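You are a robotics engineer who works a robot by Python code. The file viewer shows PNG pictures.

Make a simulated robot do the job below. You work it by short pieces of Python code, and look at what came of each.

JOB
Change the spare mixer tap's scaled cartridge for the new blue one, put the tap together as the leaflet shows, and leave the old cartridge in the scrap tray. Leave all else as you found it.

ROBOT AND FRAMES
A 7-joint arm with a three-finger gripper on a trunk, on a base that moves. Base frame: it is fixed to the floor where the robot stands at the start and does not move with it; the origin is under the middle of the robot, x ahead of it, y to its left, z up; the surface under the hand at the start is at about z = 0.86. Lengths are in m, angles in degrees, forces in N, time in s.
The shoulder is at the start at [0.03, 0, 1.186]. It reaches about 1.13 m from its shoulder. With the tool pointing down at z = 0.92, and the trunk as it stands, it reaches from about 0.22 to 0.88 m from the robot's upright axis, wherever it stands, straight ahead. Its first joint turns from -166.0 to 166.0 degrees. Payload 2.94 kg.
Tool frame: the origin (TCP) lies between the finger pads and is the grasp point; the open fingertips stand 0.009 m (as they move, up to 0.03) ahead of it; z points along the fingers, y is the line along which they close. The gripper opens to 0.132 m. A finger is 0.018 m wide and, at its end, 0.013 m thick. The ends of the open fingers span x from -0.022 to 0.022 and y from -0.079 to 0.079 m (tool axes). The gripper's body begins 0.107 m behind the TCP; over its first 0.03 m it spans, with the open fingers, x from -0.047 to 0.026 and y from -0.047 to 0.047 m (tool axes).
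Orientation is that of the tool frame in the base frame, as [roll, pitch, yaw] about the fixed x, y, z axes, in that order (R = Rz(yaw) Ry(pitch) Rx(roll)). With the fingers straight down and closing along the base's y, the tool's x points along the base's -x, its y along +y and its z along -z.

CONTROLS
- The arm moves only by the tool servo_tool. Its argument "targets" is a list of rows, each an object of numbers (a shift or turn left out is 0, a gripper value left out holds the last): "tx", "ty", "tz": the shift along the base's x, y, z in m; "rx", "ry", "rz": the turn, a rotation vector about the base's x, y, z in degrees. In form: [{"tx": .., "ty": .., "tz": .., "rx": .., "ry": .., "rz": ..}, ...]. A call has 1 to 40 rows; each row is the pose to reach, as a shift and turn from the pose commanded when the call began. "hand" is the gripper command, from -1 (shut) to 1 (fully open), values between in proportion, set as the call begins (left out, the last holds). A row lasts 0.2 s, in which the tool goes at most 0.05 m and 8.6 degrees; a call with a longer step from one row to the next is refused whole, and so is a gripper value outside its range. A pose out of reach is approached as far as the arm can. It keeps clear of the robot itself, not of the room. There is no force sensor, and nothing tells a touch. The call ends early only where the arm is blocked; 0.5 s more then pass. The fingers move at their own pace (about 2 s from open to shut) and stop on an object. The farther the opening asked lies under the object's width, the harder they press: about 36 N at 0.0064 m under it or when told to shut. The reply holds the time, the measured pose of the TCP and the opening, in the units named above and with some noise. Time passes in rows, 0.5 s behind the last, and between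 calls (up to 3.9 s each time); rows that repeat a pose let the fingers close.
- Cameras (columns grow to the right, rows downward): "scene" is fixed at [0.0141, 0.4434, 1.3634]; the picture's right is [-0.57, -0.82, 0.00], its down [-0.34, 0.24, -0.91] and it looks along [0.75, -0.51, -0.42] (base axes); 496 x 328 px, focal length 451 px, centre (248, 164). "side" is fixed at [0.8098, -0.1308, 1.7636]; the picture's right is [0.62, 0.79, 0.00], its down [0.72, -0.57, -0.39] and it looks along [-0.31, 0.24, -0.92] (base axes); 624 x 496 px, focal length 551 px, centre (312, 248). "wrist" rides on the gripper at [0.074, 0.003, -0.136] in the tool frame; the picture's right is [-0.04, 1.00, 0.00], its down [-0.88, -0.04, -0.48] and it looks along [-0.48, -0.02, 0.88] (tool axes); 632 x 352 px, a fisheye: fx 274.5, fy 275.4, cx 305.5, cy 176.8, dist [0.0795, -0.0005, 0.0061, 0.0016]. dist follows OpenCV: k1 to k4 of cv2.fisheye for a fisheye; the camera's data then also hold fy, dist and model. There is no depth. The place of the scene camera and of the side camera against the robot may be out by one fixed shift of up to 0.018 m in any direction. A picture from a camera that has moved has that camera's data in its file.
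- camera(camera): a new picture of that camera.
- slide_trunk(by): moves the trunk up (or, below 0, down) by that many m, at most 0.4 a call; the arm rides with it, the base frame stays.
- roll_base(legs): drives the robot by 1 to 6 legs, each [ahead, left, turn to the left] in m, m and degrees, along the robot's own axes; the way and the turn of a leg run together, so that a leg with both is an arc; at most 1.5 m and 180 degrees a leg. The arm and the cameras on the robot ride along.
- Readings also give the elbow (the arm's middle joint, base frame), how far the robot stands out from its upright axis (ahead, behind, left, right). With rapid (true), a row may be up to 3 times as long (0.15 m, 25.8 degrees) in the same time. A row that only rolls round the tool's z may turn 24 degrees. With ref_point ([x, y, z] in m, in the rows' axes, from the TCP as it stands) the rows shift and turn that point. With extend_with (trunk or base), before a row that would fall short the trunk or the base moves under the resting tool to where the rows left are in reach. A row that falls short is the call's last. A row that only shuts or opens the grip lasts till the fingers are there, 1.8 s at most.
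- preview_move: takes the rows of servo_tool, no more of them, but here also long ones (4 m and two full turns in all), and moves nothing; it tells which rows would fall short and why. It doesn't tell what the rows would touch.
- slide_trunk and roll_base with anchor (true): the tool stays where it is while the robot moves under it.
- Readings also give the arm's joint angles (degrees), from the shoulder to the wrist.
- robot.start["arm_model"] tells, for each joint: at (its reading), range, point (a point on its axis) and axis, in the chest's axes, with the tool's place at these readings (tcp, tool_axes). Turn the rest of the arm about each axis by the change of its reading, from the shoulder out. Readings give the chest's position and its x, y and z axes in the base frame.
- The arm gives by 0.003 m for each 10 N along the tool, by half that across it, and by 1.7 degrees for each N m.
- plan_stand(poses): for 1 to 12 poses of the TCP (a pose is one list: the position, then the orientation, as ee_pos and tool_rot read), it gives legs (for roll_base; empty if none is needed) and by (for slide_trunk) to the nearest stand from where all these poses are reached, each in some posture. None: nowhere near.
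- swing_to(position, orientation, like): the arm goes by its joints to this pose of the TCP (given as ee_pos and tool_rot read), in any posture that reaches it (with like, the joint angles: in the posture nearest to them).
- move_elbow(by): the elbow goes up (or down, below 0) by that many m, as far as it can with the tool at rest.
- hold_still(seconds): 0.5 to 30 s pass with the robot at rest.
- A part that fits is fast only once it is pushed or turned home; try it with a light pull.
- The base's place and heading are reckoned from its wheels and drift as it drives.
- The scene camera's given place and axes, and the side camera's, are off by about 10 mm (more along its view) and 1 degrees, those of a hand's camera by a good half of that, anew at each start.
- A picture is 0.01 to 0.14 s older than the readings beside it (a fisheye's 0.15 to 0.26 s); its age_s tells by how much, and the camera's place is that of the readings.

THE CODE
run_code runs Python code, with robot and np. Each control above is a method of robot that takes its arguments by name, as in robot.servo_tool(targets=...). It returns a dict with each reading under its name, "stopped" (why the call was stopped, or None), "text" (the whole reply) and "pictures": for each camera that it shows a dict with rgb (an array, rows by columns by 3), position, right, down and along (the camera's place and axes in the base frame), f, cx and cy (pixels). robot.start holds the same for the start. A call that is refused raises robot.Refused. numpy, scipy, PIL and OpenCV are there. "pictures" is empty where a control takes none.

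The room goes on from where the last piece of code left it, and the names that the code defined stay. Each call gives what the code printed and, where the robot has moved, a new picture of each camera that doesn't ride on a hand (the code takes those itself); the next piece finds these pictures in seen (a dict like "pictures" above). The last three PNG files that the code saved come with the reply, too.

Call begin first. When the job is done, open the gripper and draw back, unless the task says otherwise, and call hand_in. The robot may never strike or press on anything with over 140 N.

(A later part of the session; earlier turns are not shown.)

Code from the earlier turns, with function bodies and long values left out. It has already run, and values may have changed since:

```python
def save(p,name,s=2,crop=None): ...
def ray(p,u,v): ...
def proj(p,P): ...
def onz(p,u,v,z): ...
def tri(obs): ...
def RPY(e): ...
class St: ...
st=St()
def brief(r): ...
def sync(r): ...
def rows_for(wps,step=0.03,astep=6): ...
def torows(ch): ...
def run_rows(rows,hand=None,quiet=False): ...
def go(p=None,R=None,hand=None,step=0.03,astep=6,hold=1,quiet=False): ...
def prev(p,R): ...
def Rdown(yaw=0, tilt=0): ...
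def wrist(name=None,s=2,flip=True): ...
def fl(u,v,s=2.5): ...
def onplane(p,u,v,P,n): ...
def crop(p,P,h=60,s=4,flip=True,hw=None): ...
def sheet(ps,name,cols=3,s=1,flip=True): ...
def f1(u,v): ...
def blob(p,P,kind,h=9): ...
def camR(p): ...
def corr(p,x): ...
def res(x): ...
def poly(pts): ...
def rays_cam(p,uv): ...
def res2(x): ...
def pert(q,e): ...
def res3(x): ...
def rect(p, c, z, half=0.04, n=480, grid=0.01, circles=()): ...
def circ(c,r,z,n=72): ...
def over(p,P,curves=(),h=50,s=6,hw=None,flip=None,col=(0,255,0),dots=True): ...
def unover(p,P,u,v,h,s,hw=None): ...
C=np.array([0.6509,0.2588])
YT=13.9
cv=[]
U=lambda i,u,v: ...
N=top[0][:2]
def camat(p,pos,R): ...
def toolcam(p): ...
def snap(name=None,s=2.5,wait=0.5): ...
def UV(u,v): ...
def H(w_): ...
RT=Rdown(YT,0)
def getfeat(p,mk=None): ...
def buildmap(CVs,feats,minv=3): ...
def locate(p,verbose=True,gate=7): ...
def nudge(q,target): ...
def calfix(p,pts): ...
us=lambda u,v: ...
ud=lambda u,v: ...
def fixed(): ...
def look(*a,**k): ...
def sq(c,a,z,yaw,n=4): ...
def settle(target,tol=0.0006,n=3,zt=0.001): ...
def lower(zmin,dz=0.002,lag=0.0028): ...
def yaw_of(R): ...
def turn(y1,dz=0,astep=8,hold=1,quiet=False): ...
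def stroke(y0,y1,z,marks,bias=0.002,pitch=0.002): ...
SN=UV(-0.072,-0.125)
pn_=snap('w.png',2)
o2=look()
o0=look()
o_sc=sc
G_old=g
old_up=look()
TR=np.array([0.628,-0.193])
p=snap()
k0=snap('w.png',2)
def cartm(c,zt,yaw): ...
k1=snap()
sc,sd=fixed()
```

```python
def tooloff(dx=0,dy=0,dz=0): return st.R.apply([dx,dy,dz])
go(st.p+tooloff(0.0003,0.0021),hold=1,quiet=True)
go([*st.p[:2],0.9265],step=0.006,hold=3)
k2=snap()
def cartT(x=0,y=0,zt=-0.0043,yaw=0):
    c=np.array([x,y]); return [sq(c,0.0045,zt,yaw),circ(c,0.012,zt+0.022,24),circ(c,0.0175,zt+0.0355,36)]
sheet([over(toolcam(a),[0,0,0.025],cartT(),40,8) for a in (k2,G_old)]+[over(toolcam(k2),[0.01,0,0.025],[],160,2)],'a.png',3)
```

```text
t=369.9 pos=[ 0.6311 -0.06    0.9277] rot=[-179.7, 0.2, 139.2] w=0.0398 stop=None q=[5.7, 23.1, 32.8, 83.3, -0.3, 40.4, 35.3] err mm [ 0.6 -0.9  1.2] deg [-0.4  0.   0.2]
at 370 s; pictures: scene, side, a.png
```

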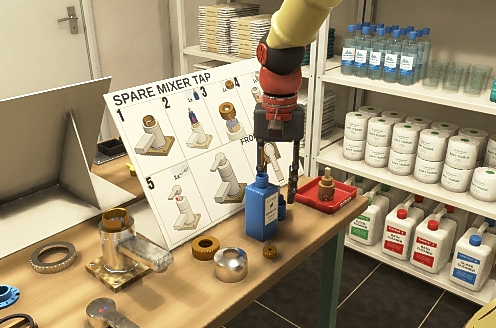

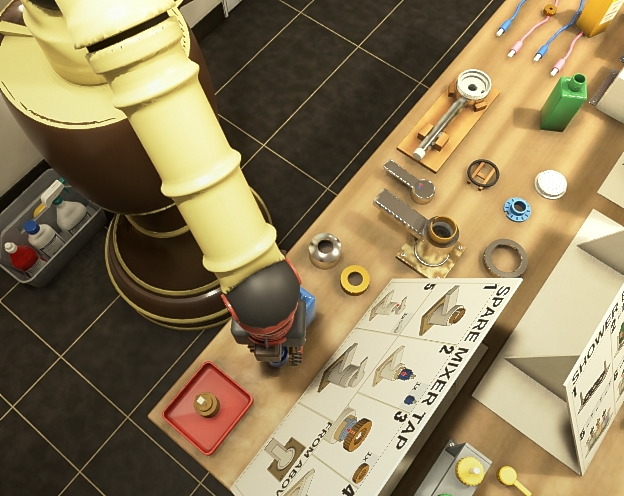

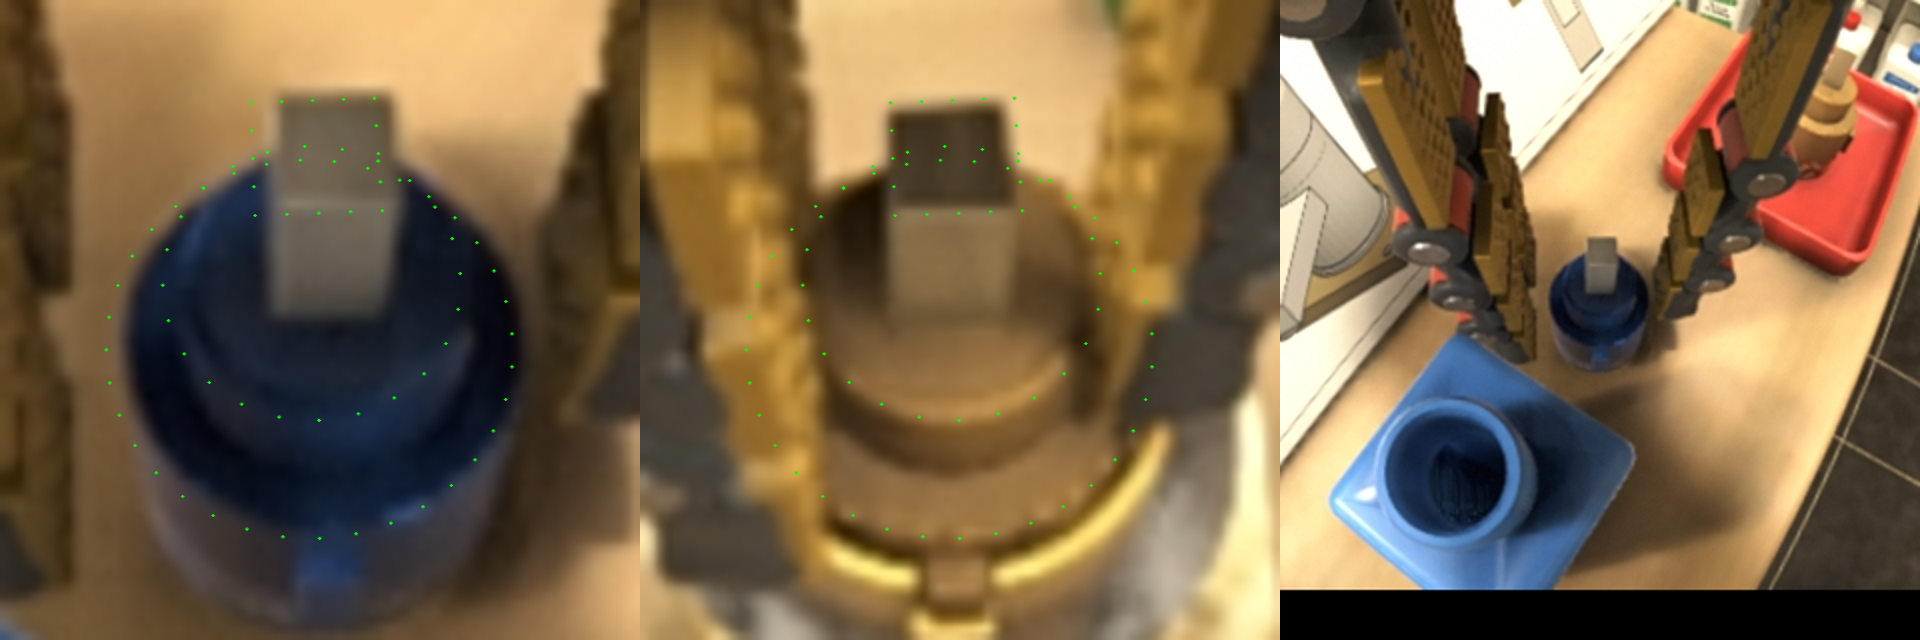

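```python
go(st.p+tooloff(-0.0002,-0.0013),Rdown(-43,0),hold=3,quiet=True)
k3=snap()
go(hand=H(0.012),hold=6)
k4=snap()
sheet([over(toolcam(a),[0,0,0.035],cartT(),40,8) for a in (k3,k4,G_old)],'a.png',3)
```

```text
t=374.2 pos=[ 0.6289 -0.0603  0.9276] rot=[179.7, -0.1, 137.2] w=0.0232 stop=None q=[6.0, 23.0, 32.9, 83.5, 0.3, 40.1, 36.5] err mm [-0.9 -0.1  1.1] deg [ 0.3 -0.1  0.2]
at 375 s; pictures: scene, side, a.png
```

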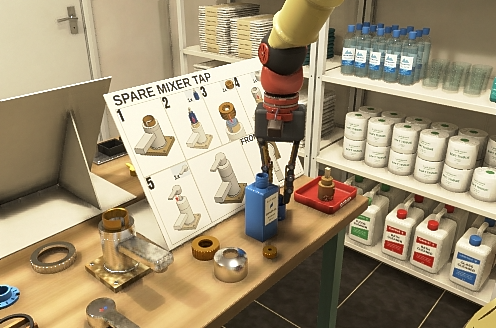

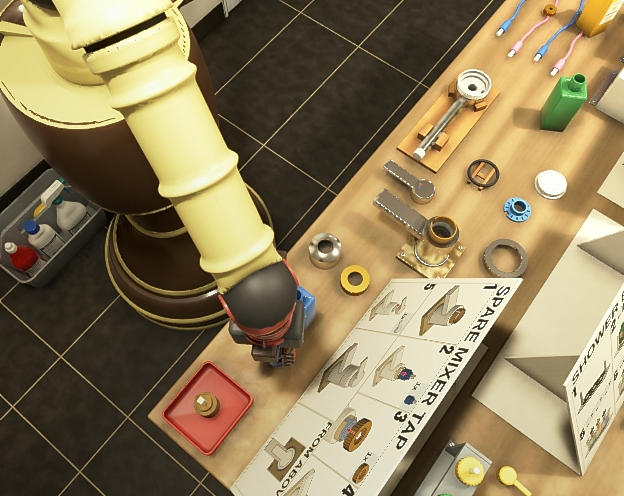

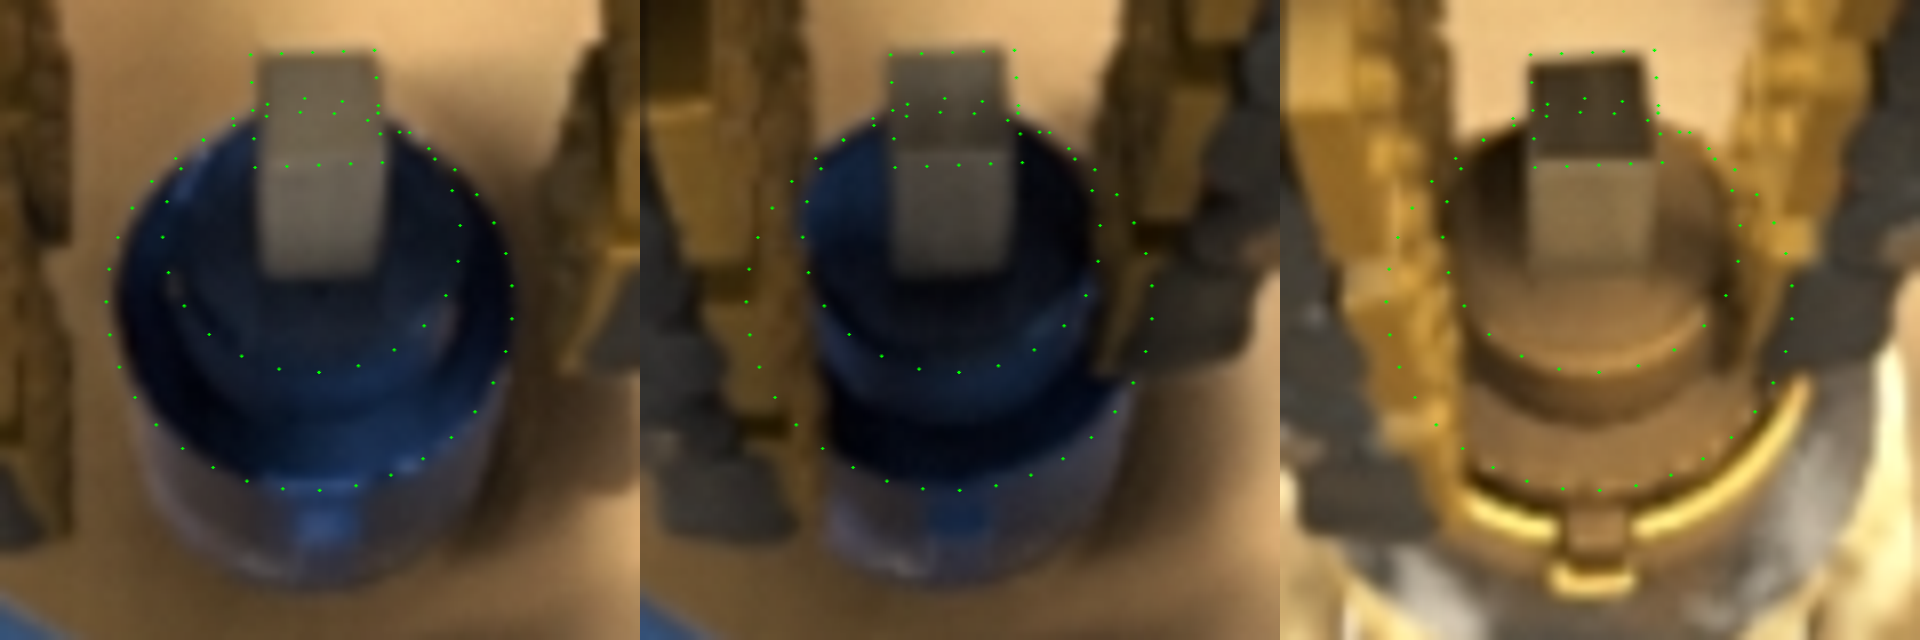

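```python
go([*st.p[:2],0.96],step=0.006,hold=0); go([*st.p[:2],1.10],step=0.015,hold=0)
go([0.60,0.10,1.10],RT); go([*C,1.10],hold=3)
q=settle([*C,1.10]); sc,sd=fixed()
sheet([over(toolcam(a),[0,0,0.04],[],45,7) for a in (q,old_up)]+[over(sc,[*C,1.02],[circ(C+[0.0002,0],0.0175,1.10-0.0655,24),circ(C,0.0205,0.969,24)],45,7)],'a.png',3)
```

```text
t=376.2 pos=[ 0.63   -0.0619  0.9601] rot=[179.7, 0.0, 137.2] w=0.0232 stop=None q=[6.0, 20.7, 31.6, 84.1, 0.3, 43.1, 36.6] err mm [ 0.2 -1.7  0.1] deg [ 0.2 -0.2  0.2]
t=378.7 pos=[ 0.6299 -0.063   1.1008] rot=[179.7, -0.1, 137.2] w=0.0232 stop=None q=[6.2, 13.5, 25.0, 83.4, 0.2, 57.7, 36.5] err mm [ 0.1 -2.8  0.8] deg [ 0.3 -0.1  0.2]
t=381.3 pos=[0.5998 0.0973 1.1003] rot=[179.8, 0.2, -166.2] w=0.0232 stop=None q=[-9.6, 10.0, 26.2, 87.3, 0.3, 56.0, -4.4] err mm [-0.2 -2.7  0.3] deg [ 0.2 -0.1 -0.1]
t=384.1 pos=[0.6513 0.2571 1.0994] rot=[179.8, 0.1, -166.3] w=0.0232 stop=None q=[-22.3, 23.4, 21.5, 72.3, 0.2, 62.3, 8.5] err mm [ 0.4 -1.7 -0.6] deg [ 0.2 -0.  -0.2]
loc n 259 inl 231 tcp [0.65  0.258 1.099] d mm [-0.9 -0.8 -1. ] deg [ 0.11 -0.03 -0.19] | ee-cmd [ 0.4 -1.7 -0.7]
loc n 284 inl 257 tcp [0.6512 0.259  1.1   ] d mm [-0.6 -0.6 -1. ] deg [ 0.14 -0.04 -0.17] | ee-cmd [-0.3 -1.6 -0.1]
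at 386 s; pictures: scene, side, a.png
```

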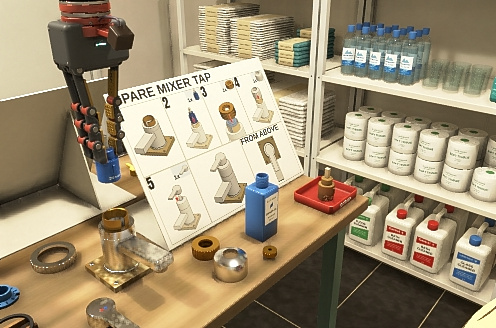

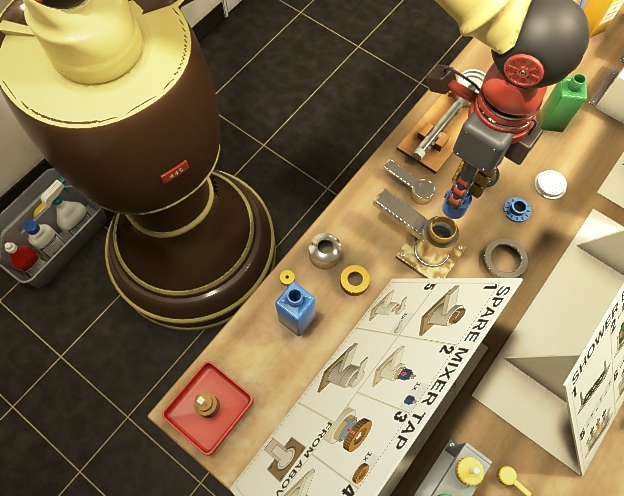

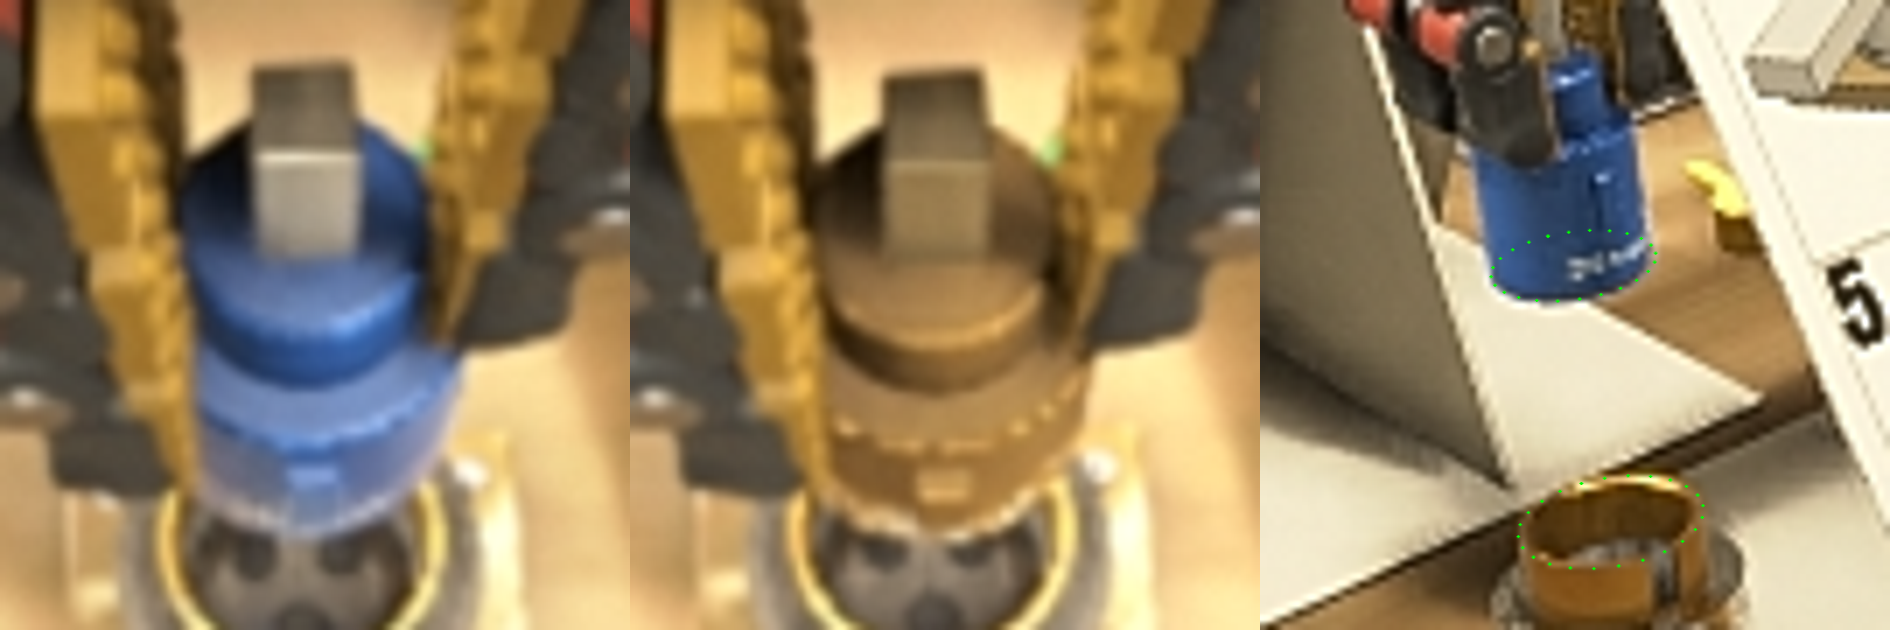

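```python
TG=np.array([0.6507,0.2586])
go([*st.p[:2],1.041],step=0.008,hold=2)
q=settle([*TG,1.040],tol=0.0004)
out=[q]
for z in (1.036,1.032,1.028,1.024):
    go([*st.p[:2],st.p[2]-0.004],step=0.002,hold=1,quiet=True); a=look(); out.append(a)
    if a['tp'][2]-z>0.003: print('resists'); break
sc,sd=fixed()
sheet([over(toolcam(a),[0,0,0.05],[],45,6) for a in out]+[over(sc,[*C,0.98],[],45,6)],'a.png',3)
```

```text
t=387.8 pos=[0.6516 0.2568 1.0414] rot=[179.7, 0.1, -166.3] w=0.0232 stop=None q=[-22.4, 25.8, 24.0, 73.1, 0.2, 56.7, 8.6] err mm [-0.2 -2.8  0.4] deg [ 0.3 -0.  -0.2]
loc n 245 inl 212 tcp [0.6515 0.2593 1.0412] d mm [-0.3 -0.3  0.2] deg [ 0.11 -0.04 -0.17] | ee-cmd [ 0.  -2.6  0.3]
loc n 253 inl 216 tcp [0.6509 0.2588 1.0399] d mm [-0.2 -0.1  0.1] deg [ 0.12 -0.   -0.18] | ee-cmd [-0.5 -0.5  1. ]
loc n 224 inl 190 tcp [0.6511 0.2584 1.0362] d mm [ 0.1 -0.4  0.4] deg [ 0.11 -0.05 -0.17] | ee-cmd [ 0.6 -1.7  0.9]
loc n 213 inl 175 tcp [0.6505 0.2581 1.0315] d mm [-0.6 -0.8 -0.3] deg [ 0.16 -0.05 -0.18] | ee-cmd [ 0.7 -2.4 -0.4]
loc n 217 inl 190 tcp [0.6506 0.2579 1.0282] d mm [-0.5 -0.9  0.4] deg [ 0.17 -0.05 -0.17] | ee-cmd [ 0.6 -2.4  1.1]
loc n 208 inl 171 tcp [0.651  0.2577 1.0232] d mm [-0.  -1.1 -0.6] deg [ 0.27  0.02 -0.17] | ee-cmd [ 0.4 -3.1  0.1]
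at 395 s; pictures: scene, side, a.png
```

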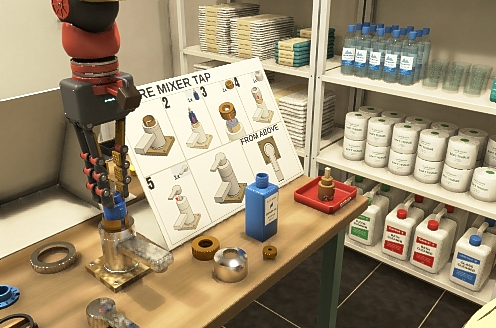

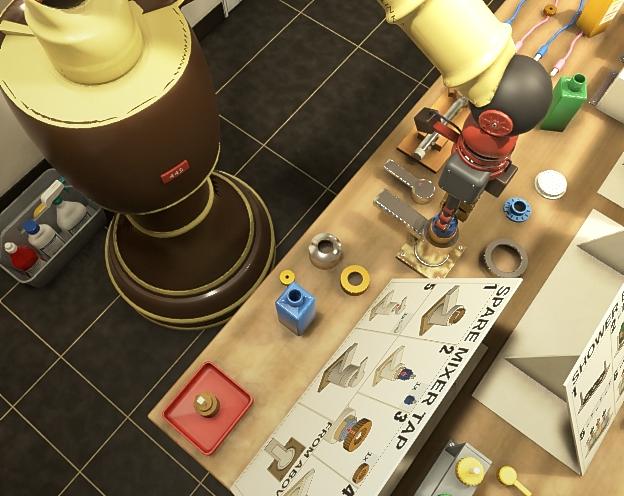

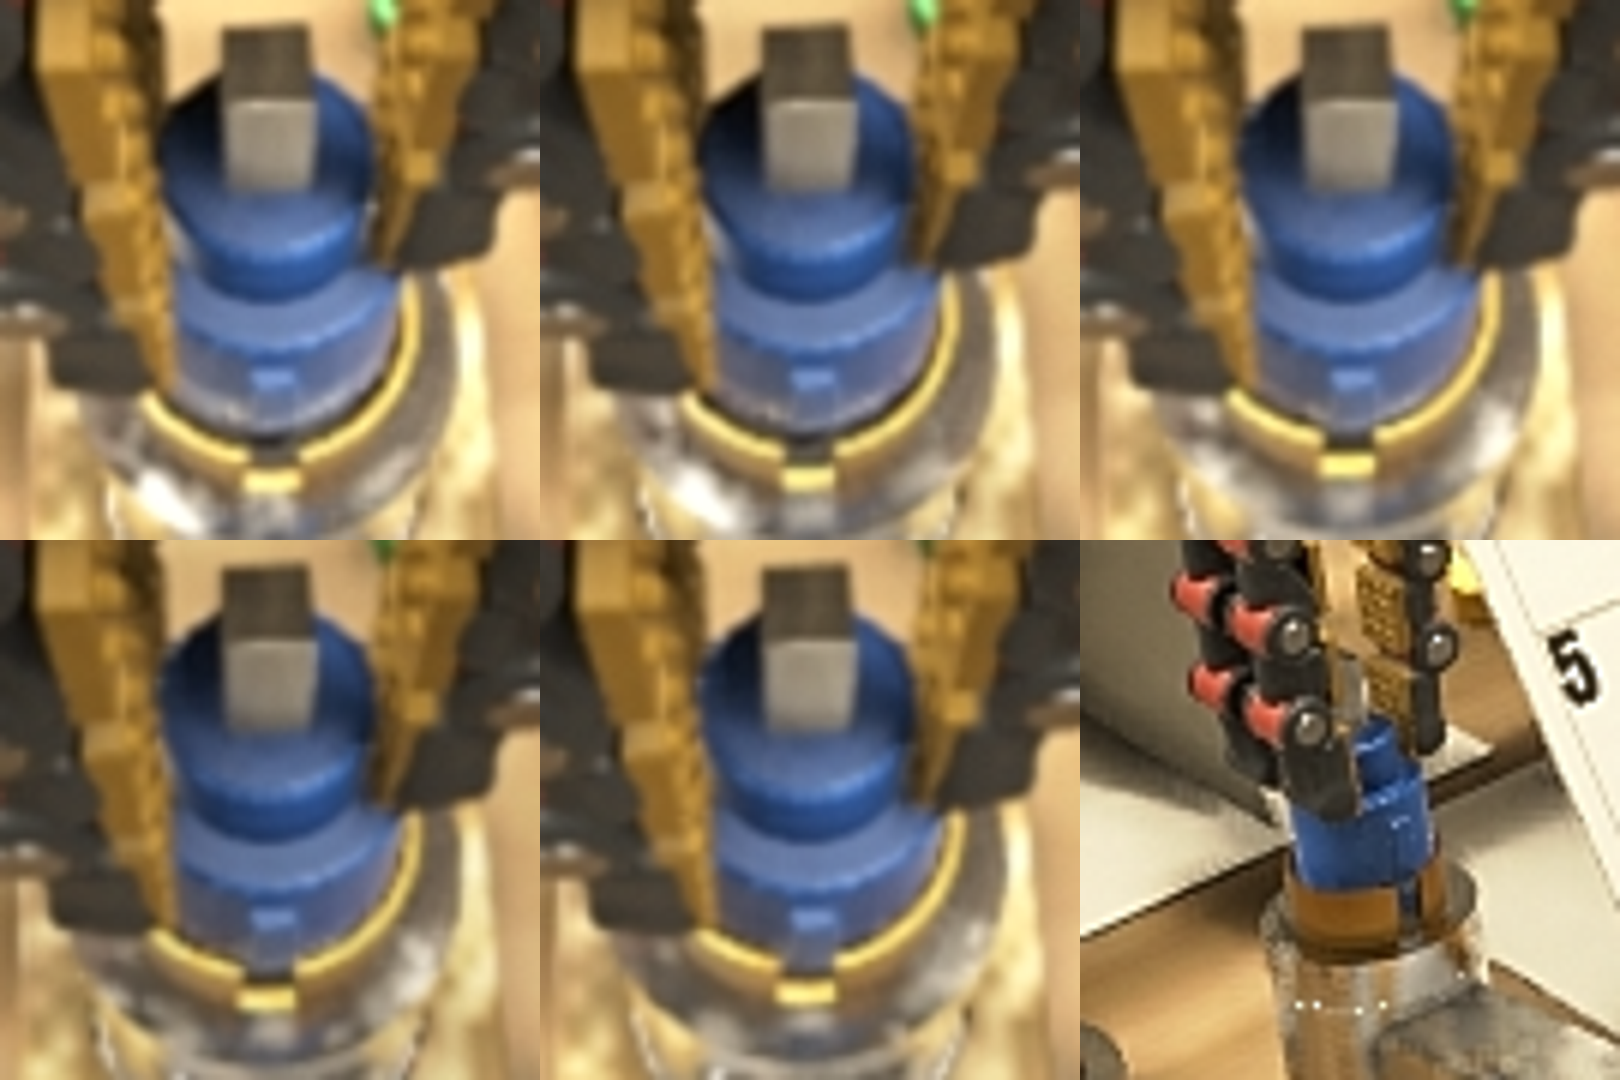

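```python
go(st.p+[0,0.0008,0],hold=1,quiet=True)
out=[]
for i in range(6):
    go([*st.p[:2],st.p[2]-0.004],step=0.002,hold=1,quiet=True); a=look(); out.append(a)
    if a['tp'][2]-st.p[2]>0.003: print('resists'); break
sc,sd=fixed()
sheet([over(toolcam(a),[0,0,0.05],[],45,6) for a in out[-4:]+[G_old]]+[over(sc,[*C,0.98],[],45,6)],'a.png',3)
```

```text
loc n 204 inl 160 tcp [0.6501 0.2594 1.0194] d mm [-1.  -0.3 -0.4] deg [-0.19 -0.29 -0.22] | ee-cmd [-1.5 -2.5 -1.1]
loc n 200 inl 173 tcp [0.6506 0.2591 1.0169] d mm [-0.4 -0.6  1.1] deg [-0.08 -0.11 -0.19] | ee-cmd [-0.6 -0.6  1.3]
loc n 192 inl 156 tcp [0.6503 0.2592 1.0131] d mm [-0.8 -0.5  1.2] deg [-0.16 -0.27 -0.21] | ee-cmd [-0.  -2.2  3.1]
loc n 187 inl 146 tcp [0.6501 0.2591 1.0088] d mm [-1.  -0.5  1. ] deg [-0.04 -0.37 -0.22] | ee-cmd [-0.6 -1.6  1.5]
loc n 183 inl 146 tcp [0.6507 0.2591 1.0048] d mm [-0.3 -0.5  1. ] deg [-0.05 -0.11 -0.18] | ee-cmd [-1.1 -1.   1.1]
loc n 181 inl 152 tcp [0.6508 0.2592 1.0047] d mm [-0.2 -0.5  4.9] deg [ 0.02 -0.04 -0.14] | ee-cmd [-1. -1.  5.]
resists
at 403 s; pictures: scene, side, a.png
```

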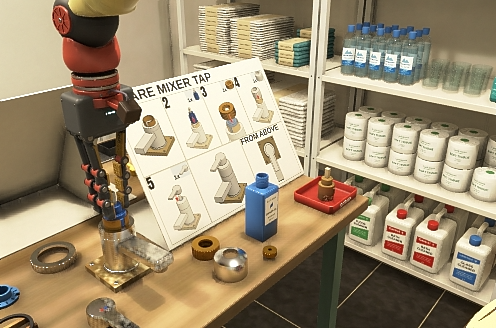

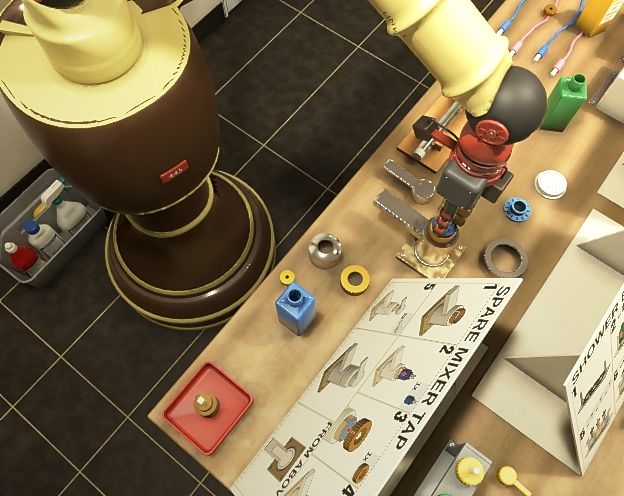

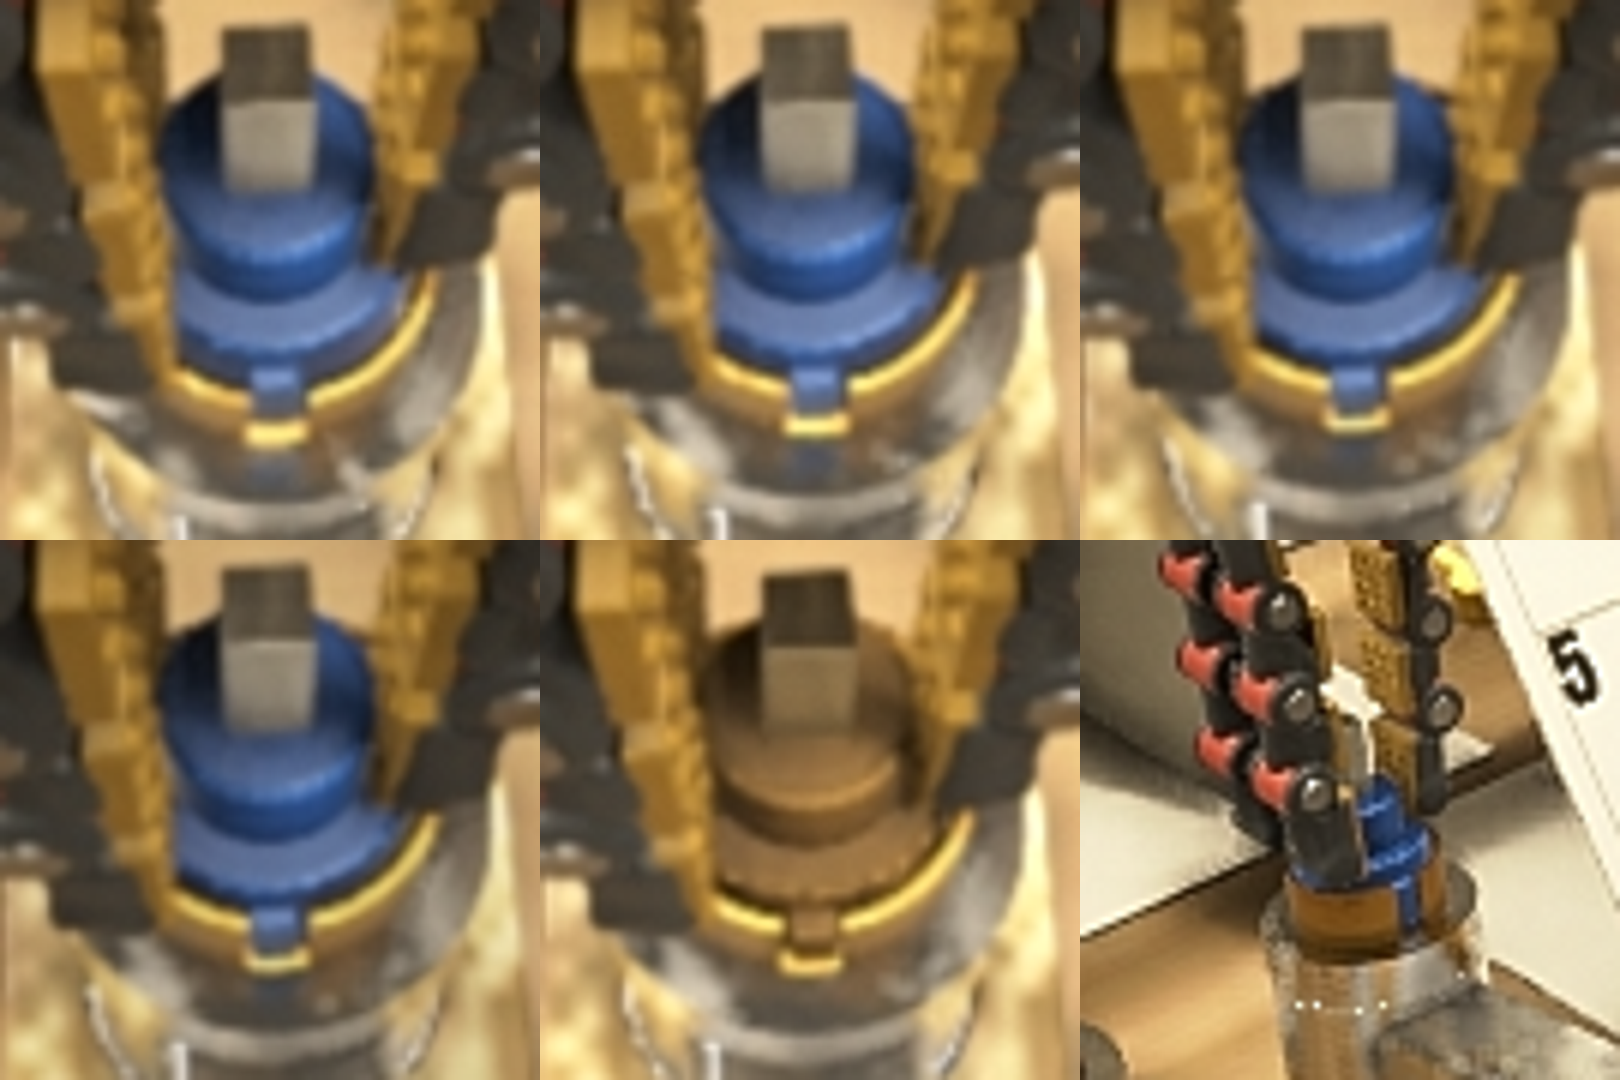

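```python
go([*st.p[:2],1.004],hold=1,quiet=True)
go(hand=H(0.044),hold=5)
go([*C,1.05],step=0.008,hold=2); w0=look(); sc,sd=fixed()
go([*UV(-0.04,0),1.04],Rdown(YT,28),astep=8,hold=0);go([*UV(-0.04,0),1.03],hold=2); w2=look()
cur=[sq(C,0.0045,1.0095,YT),circ(C,0.012,0.9875,24),circ(C,0.0175,0.974,36),circ(C,0.0205,0.968,36)]
sheet([over(a,[*C,0.98],cur,45,7) for a in (w0,w2,sc)]+[over(a,[*C,0.98],cur,45,7) for a in (o0,o2,o_sc)],'a.png',3)
```

```text
t=405.5 pos=[0.6504 0.2593 1.0046] rot=[-179.9, 0.0, -166.3] w=0.0442 stop=None q=[-22.6, 27.6, 25.5, 73.2, -0.2, 53.4, 9.1] err mm [-0.6 -0.4  0.6] deg [-0.1 -0.  -0.2]
t=407.6 pos=[0.6511 0.2577 1.053 ] rot=[-179.9, 0.0, -166.3] w=0.0442 stop=None q=[-22.5, 25.3, 23.6, 73.0, -0.2, 57.7, 8.9] err mm [ 0.2 -1.1  3. ] deg [-0.1 -0.  -0.2]
loc n 252 inl 219 tcp [0.651  0.2585 1.0511] d mm [ 0.1 -0.3  1.1] deg [-0.2   0.01 -0.24] | ee-cmd [ 0.4 -1.   2.9]
t=409.4 pos=[0.612  0.2502 1.0398] rot=[-179.9, 28.2, -166.1] w=0.0442 stop=None q=[-25.4, 2.8, 38.9, 95.1, -20.0, 16.3, 29.5] err mm [-0.1  1.  -0.2] deg [-0.  -0.2 -0. ]
t=410.0 pos=[0.6102 0.2488 1.0314] rot=[-179.8, 28.1, -166.1] w=0.0442 stop=None q=[-25.4, 2.9, 39.9, 95.0, -21.2, 15.4, 30.7] err mm [-1.9 -0.4  1.4] deg [-0.1 -0.1 -0.1]
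loc n 162 inl 128 tcp [0.6105 0.2495 1.0309] d mm [-1.6  0.3  0.9] deg [-0.2  0.1 -0.1] | ee-cmd [-2.1 -0.5  1.5]
at 411 s; pictures: scene, side, a.png
```

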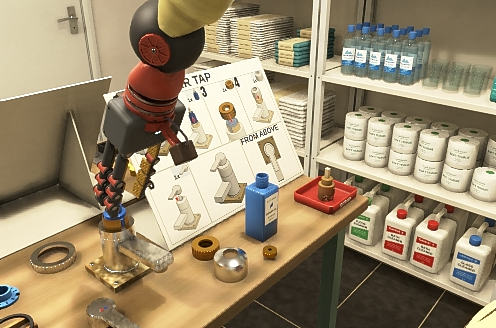

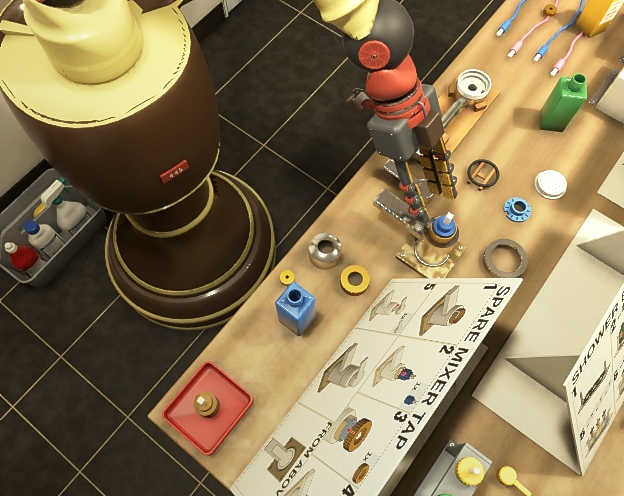

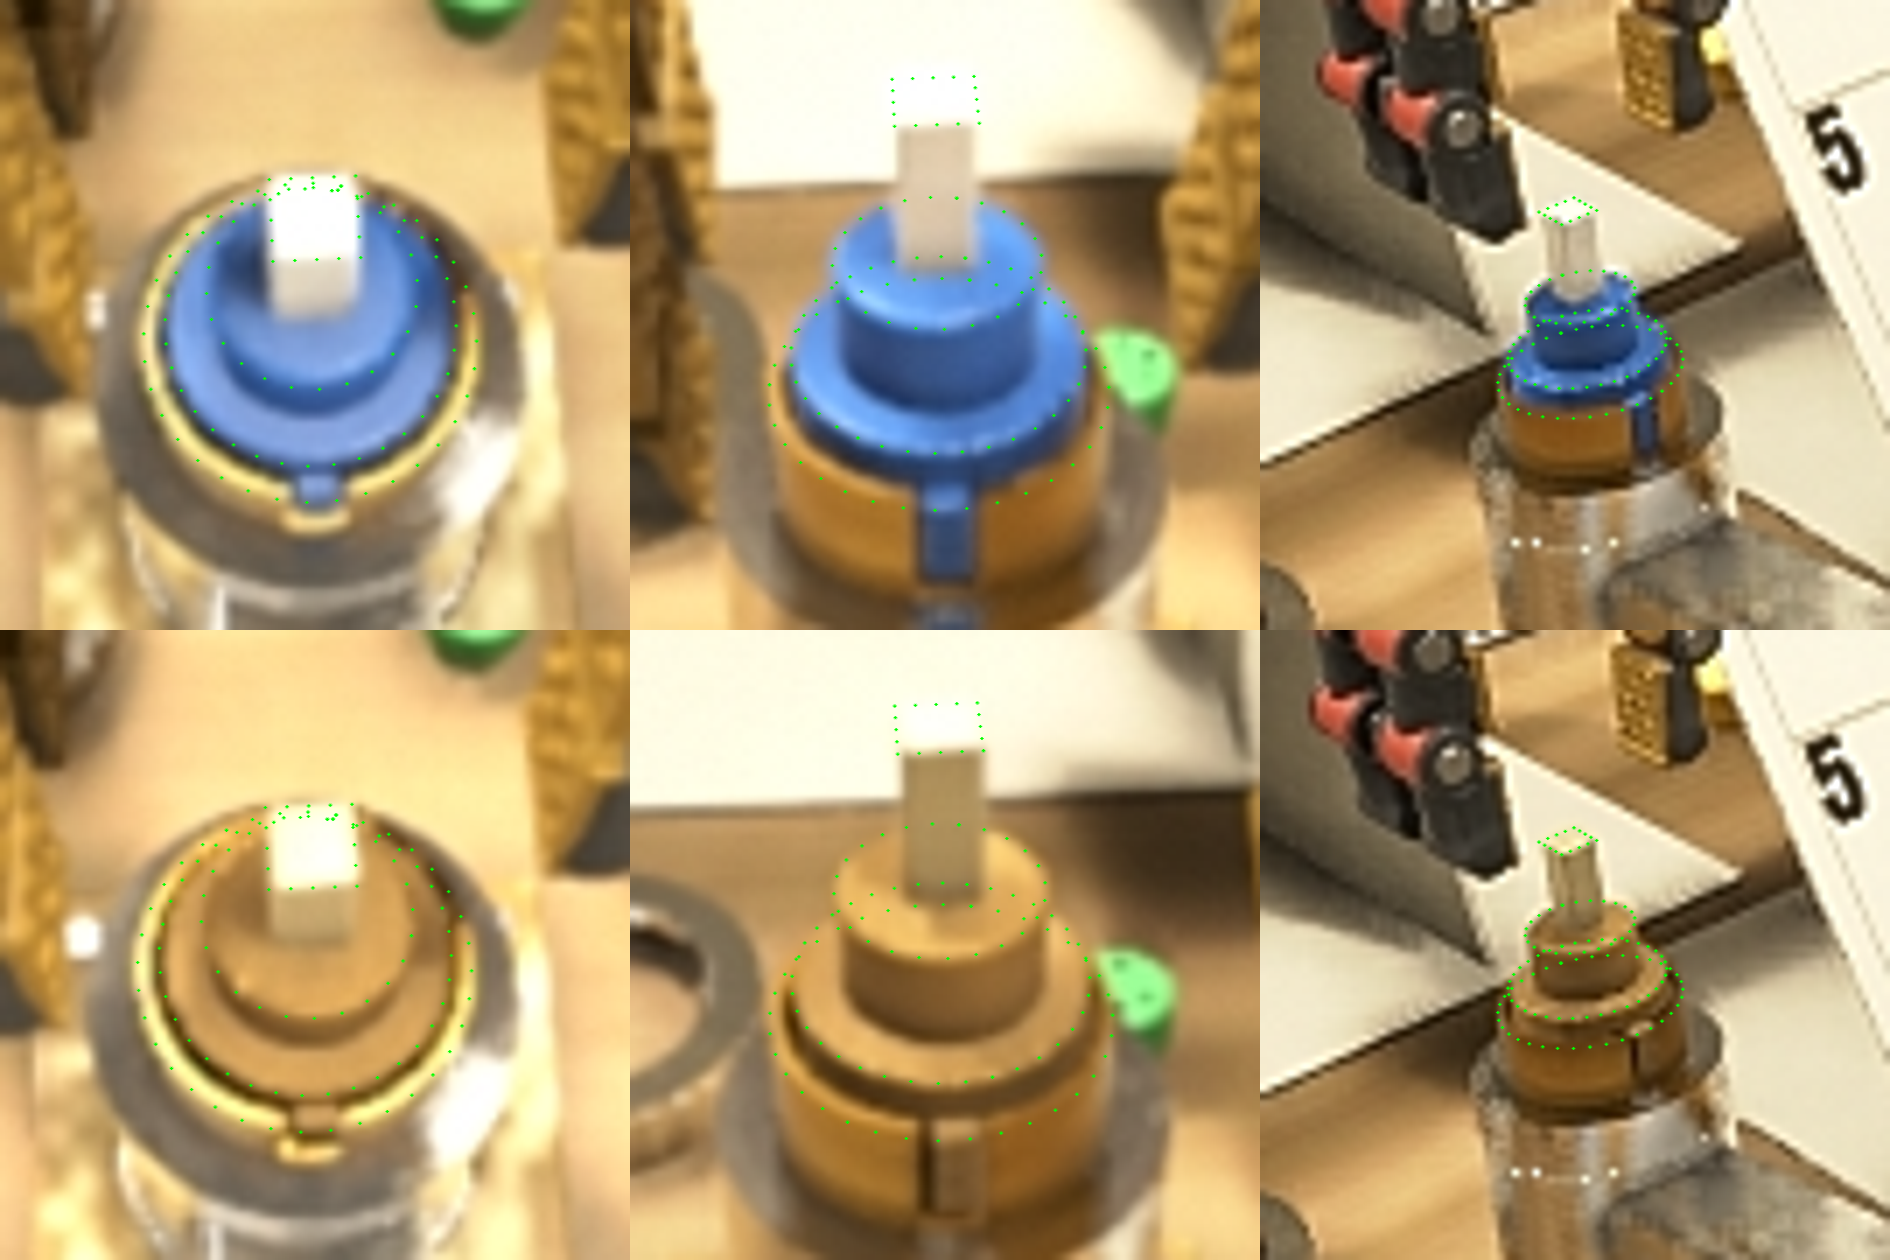

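```python
go([*UV(-0.05,0),1.07],hold=0,quiet=True)
go([*SN,1.07],RT,astep=8,hand=H(0.068))
go([*SN,0.93],step=0.02,hold=2)
a0=snap()
go([*SN,0.893],step=0.006,hold=3)
a=snap()
nutT=lambda z=0.0105: [circ([0,0],0.0245,z,36),circ([0,0],0.013,z,24),circ([0,0],0.0245,z+0.02,36)]
sheet([over(toolcam(x),[0,0,0.02],nutT(),50,6) for x in (a,pn_)]+[over(a0,[*SN,0.88],[circ(SN,0.0245,0.881,36)],50,6)],'a.png',3)
```

```text
t=414.5 pos=[0.6115 0.119  1.0687] rot=[-179.8, 0.0, -166.0] w=0.0678 stop=None q=[-11.5, 14.0, 26.2, 85.9, -0.1, 53.7, -2.3] err mm [ 0.5 -1.2 -1.3] deg [-0.2 -0.   0.1]
t=416.5 pos=[0.6101 0.1208 0.9301] rot=[179.9, 0.1, -166.1] w=0.0678 stop=None q=[-11.5, 21.8, 32.7, 85.6, 0.3, 39.5, -2.6] err mm [-0.9  0.6  0.1] deg [ 0.1 -0.1  0. ]
t=419.0 pos=[0.6104 0.1221 0.9045] rot=[177.5, -0.2, -165.6] w=0.0701 stop=None q=[-10.6, 25.2, 33.2, 83.6, 4.1, 38.4, -7.0] err mm [-0.6  1.9 11.5] deg [2.4 0.8 0.5]
at 420 s; pictures: scene, side, a.png
```

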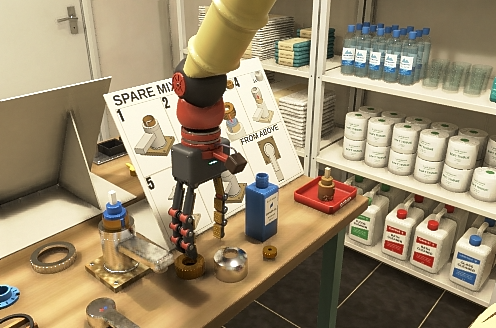

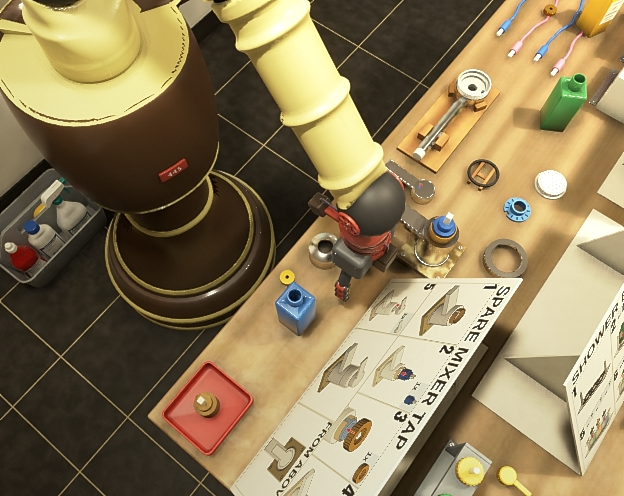

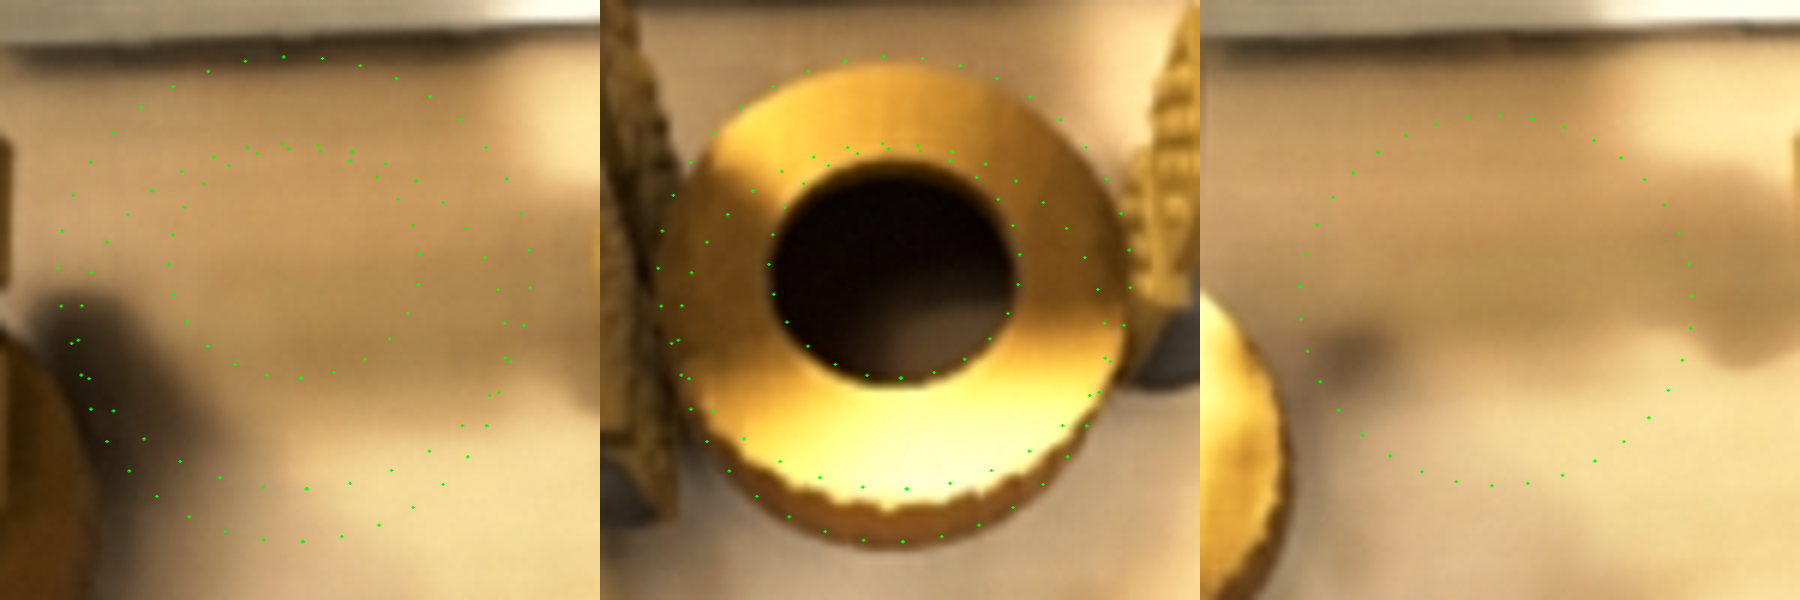

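```python
go([*SN,0.93],step=0.006,hold=1)
go([*SN,1.02],step=0.02,hold=3)
b=snap('w.png',2); 
try: b=locate(b)
except Exception as e: print(e)
sheet([rect(b,[0.59,0.15],0.881,0.09,720,0.01),rect(a0,[0.59,0.15],0.881,0.09,720,0.01)],'a.png',2)
```

```text
t=421.5 pos=[0.6117 0.1186 0.9306] rot=[179.9, 0.1, -166.1] w=0.0681 stop=None q=[-11.4, 22.0, 32.7, 85.5, 0.3, 39.5, -2.7] err mm [ 0.7 -1.6  0.6] deg [ 0.1 -0.1  0. ]
t=423.4 pos=[0.6122 0.1207 1.0196] rot=[179.9, 0.1, -166.1] w=0.0681 stop=None q=[-11.5, 16.2, 28.7, 86.4, 0.2, 48.3, -2.6] err mm [ 1.2  0.5 -0.4] deg [ 0.1 -0.1  0. ]
loc n 101 inl 83 tcp [0.612  0.1213 1.0189] d mm [ 1.   1.1 -1.1] deg [0.11 0.06 0.06] | ee-cmd [ 1.3  0.5 -0.6]
at 424 s; pictures: scene, side, w.png, a.png
```

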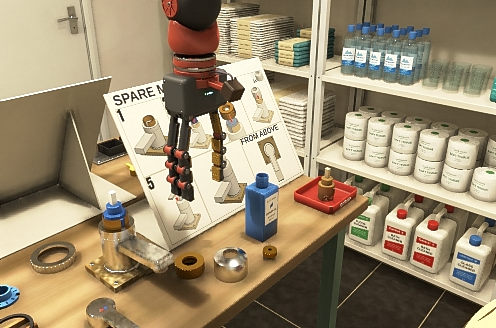

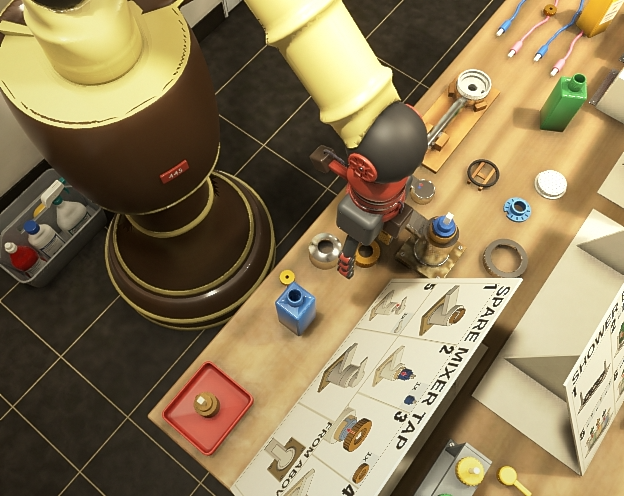

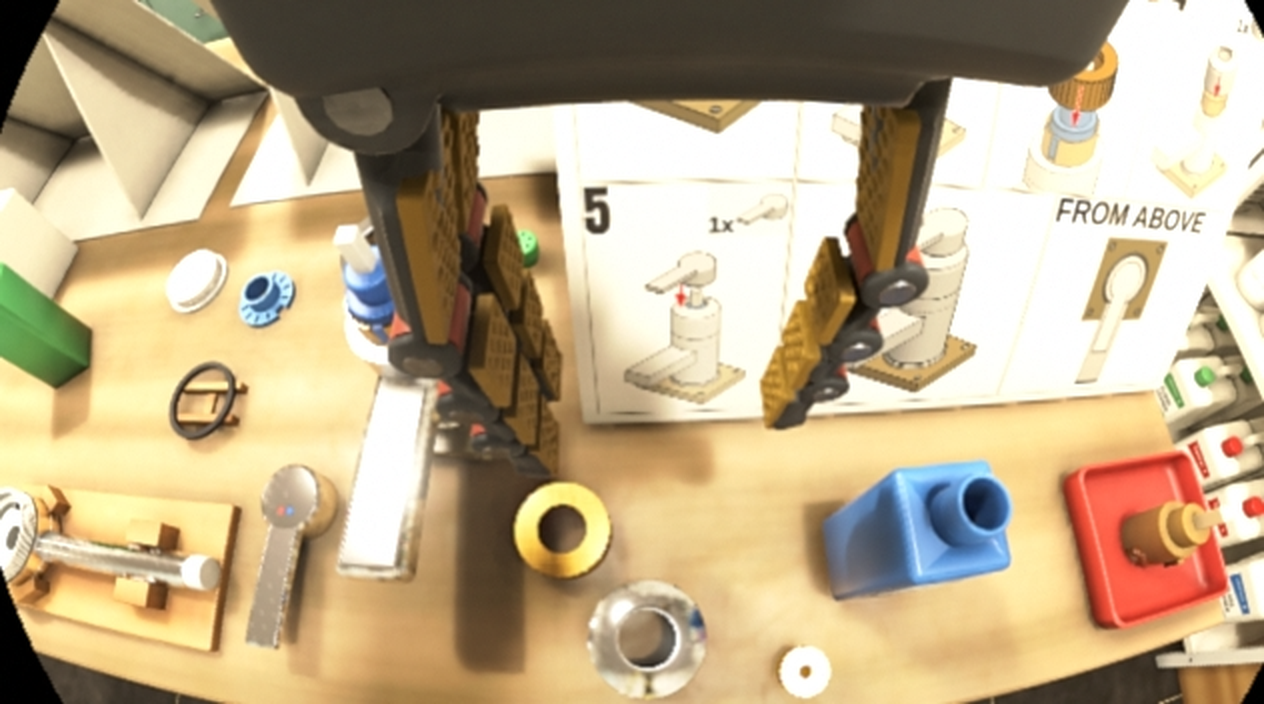

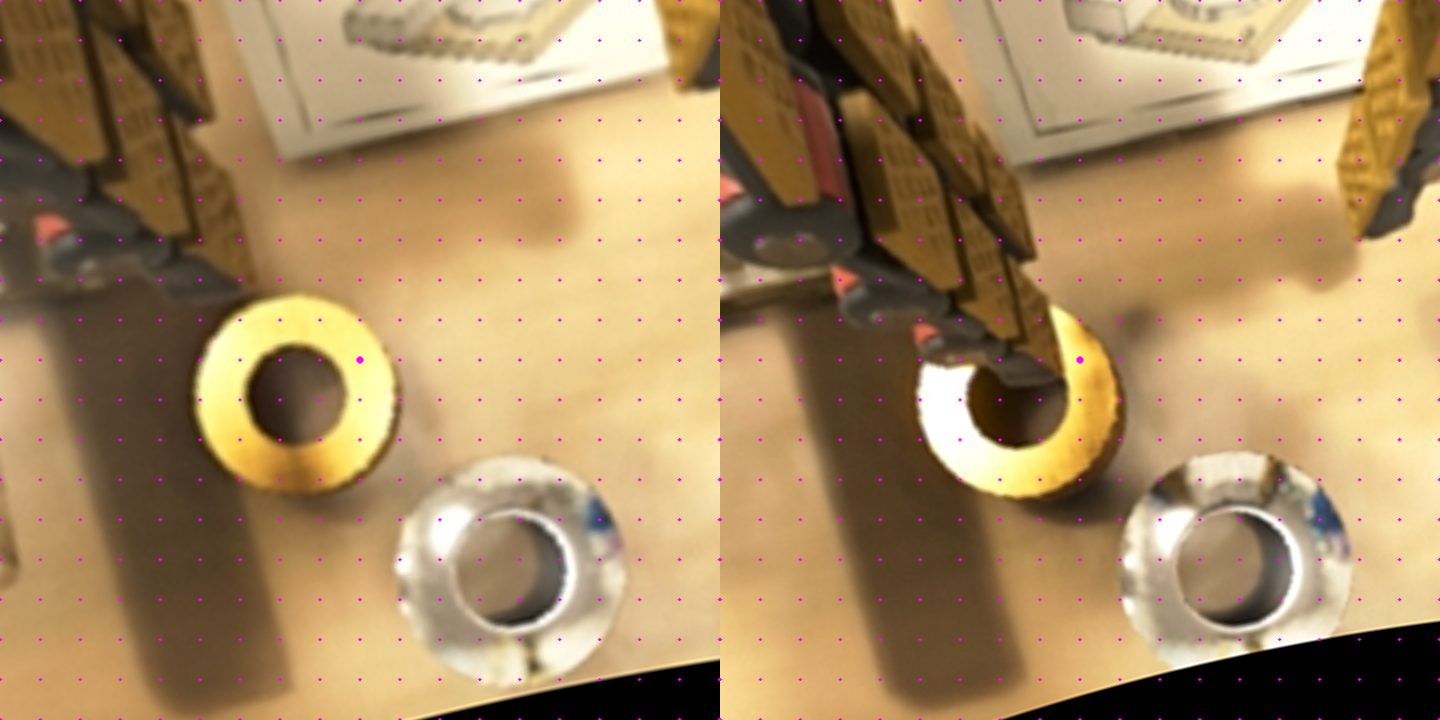

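```python
SN2=np.array([0.5812,0.166])
go([*SN2,1.04],Rdown(-96,0),astep=8,hand=H(0.066))
go([*SN2,0.96],step=0.015,hold=3)
a0=snap('w.png',2); sc,sd=fixed()
sheet([rect(a0,SN2,0.881,0.05,600,0.01,circles=[0.0245,0.013]),over(sc,[*SN2,0.92],[],60,5)],'a.png',2)
```

```text
t=427.2 pos=[0.5813 0.1652 1.0415] rot=[179.8, 0.3, 84.0] w=0.0656 stop=None q=[-16.7, 12.3, 28.8, 89.2, -0.4, 49.3, 112.9] err mm [ 0.1 -0.8  1.5] deg [-0.3 -0.2  0. ]
t=429.0 pos=[0.5796 0.1641 0.9615] rot=[179.8, 0.2, 84.1] w=0.0656 stop=None q=[-16.7, 17.2, 32.7, 88.8, -0.4, 40.9, 112.9] err mm [-1.6 -1.9  1.5] deg [-0.2 -0.2  0.1]
at 430 s; pictures: scene, side, w.png, a.png
```

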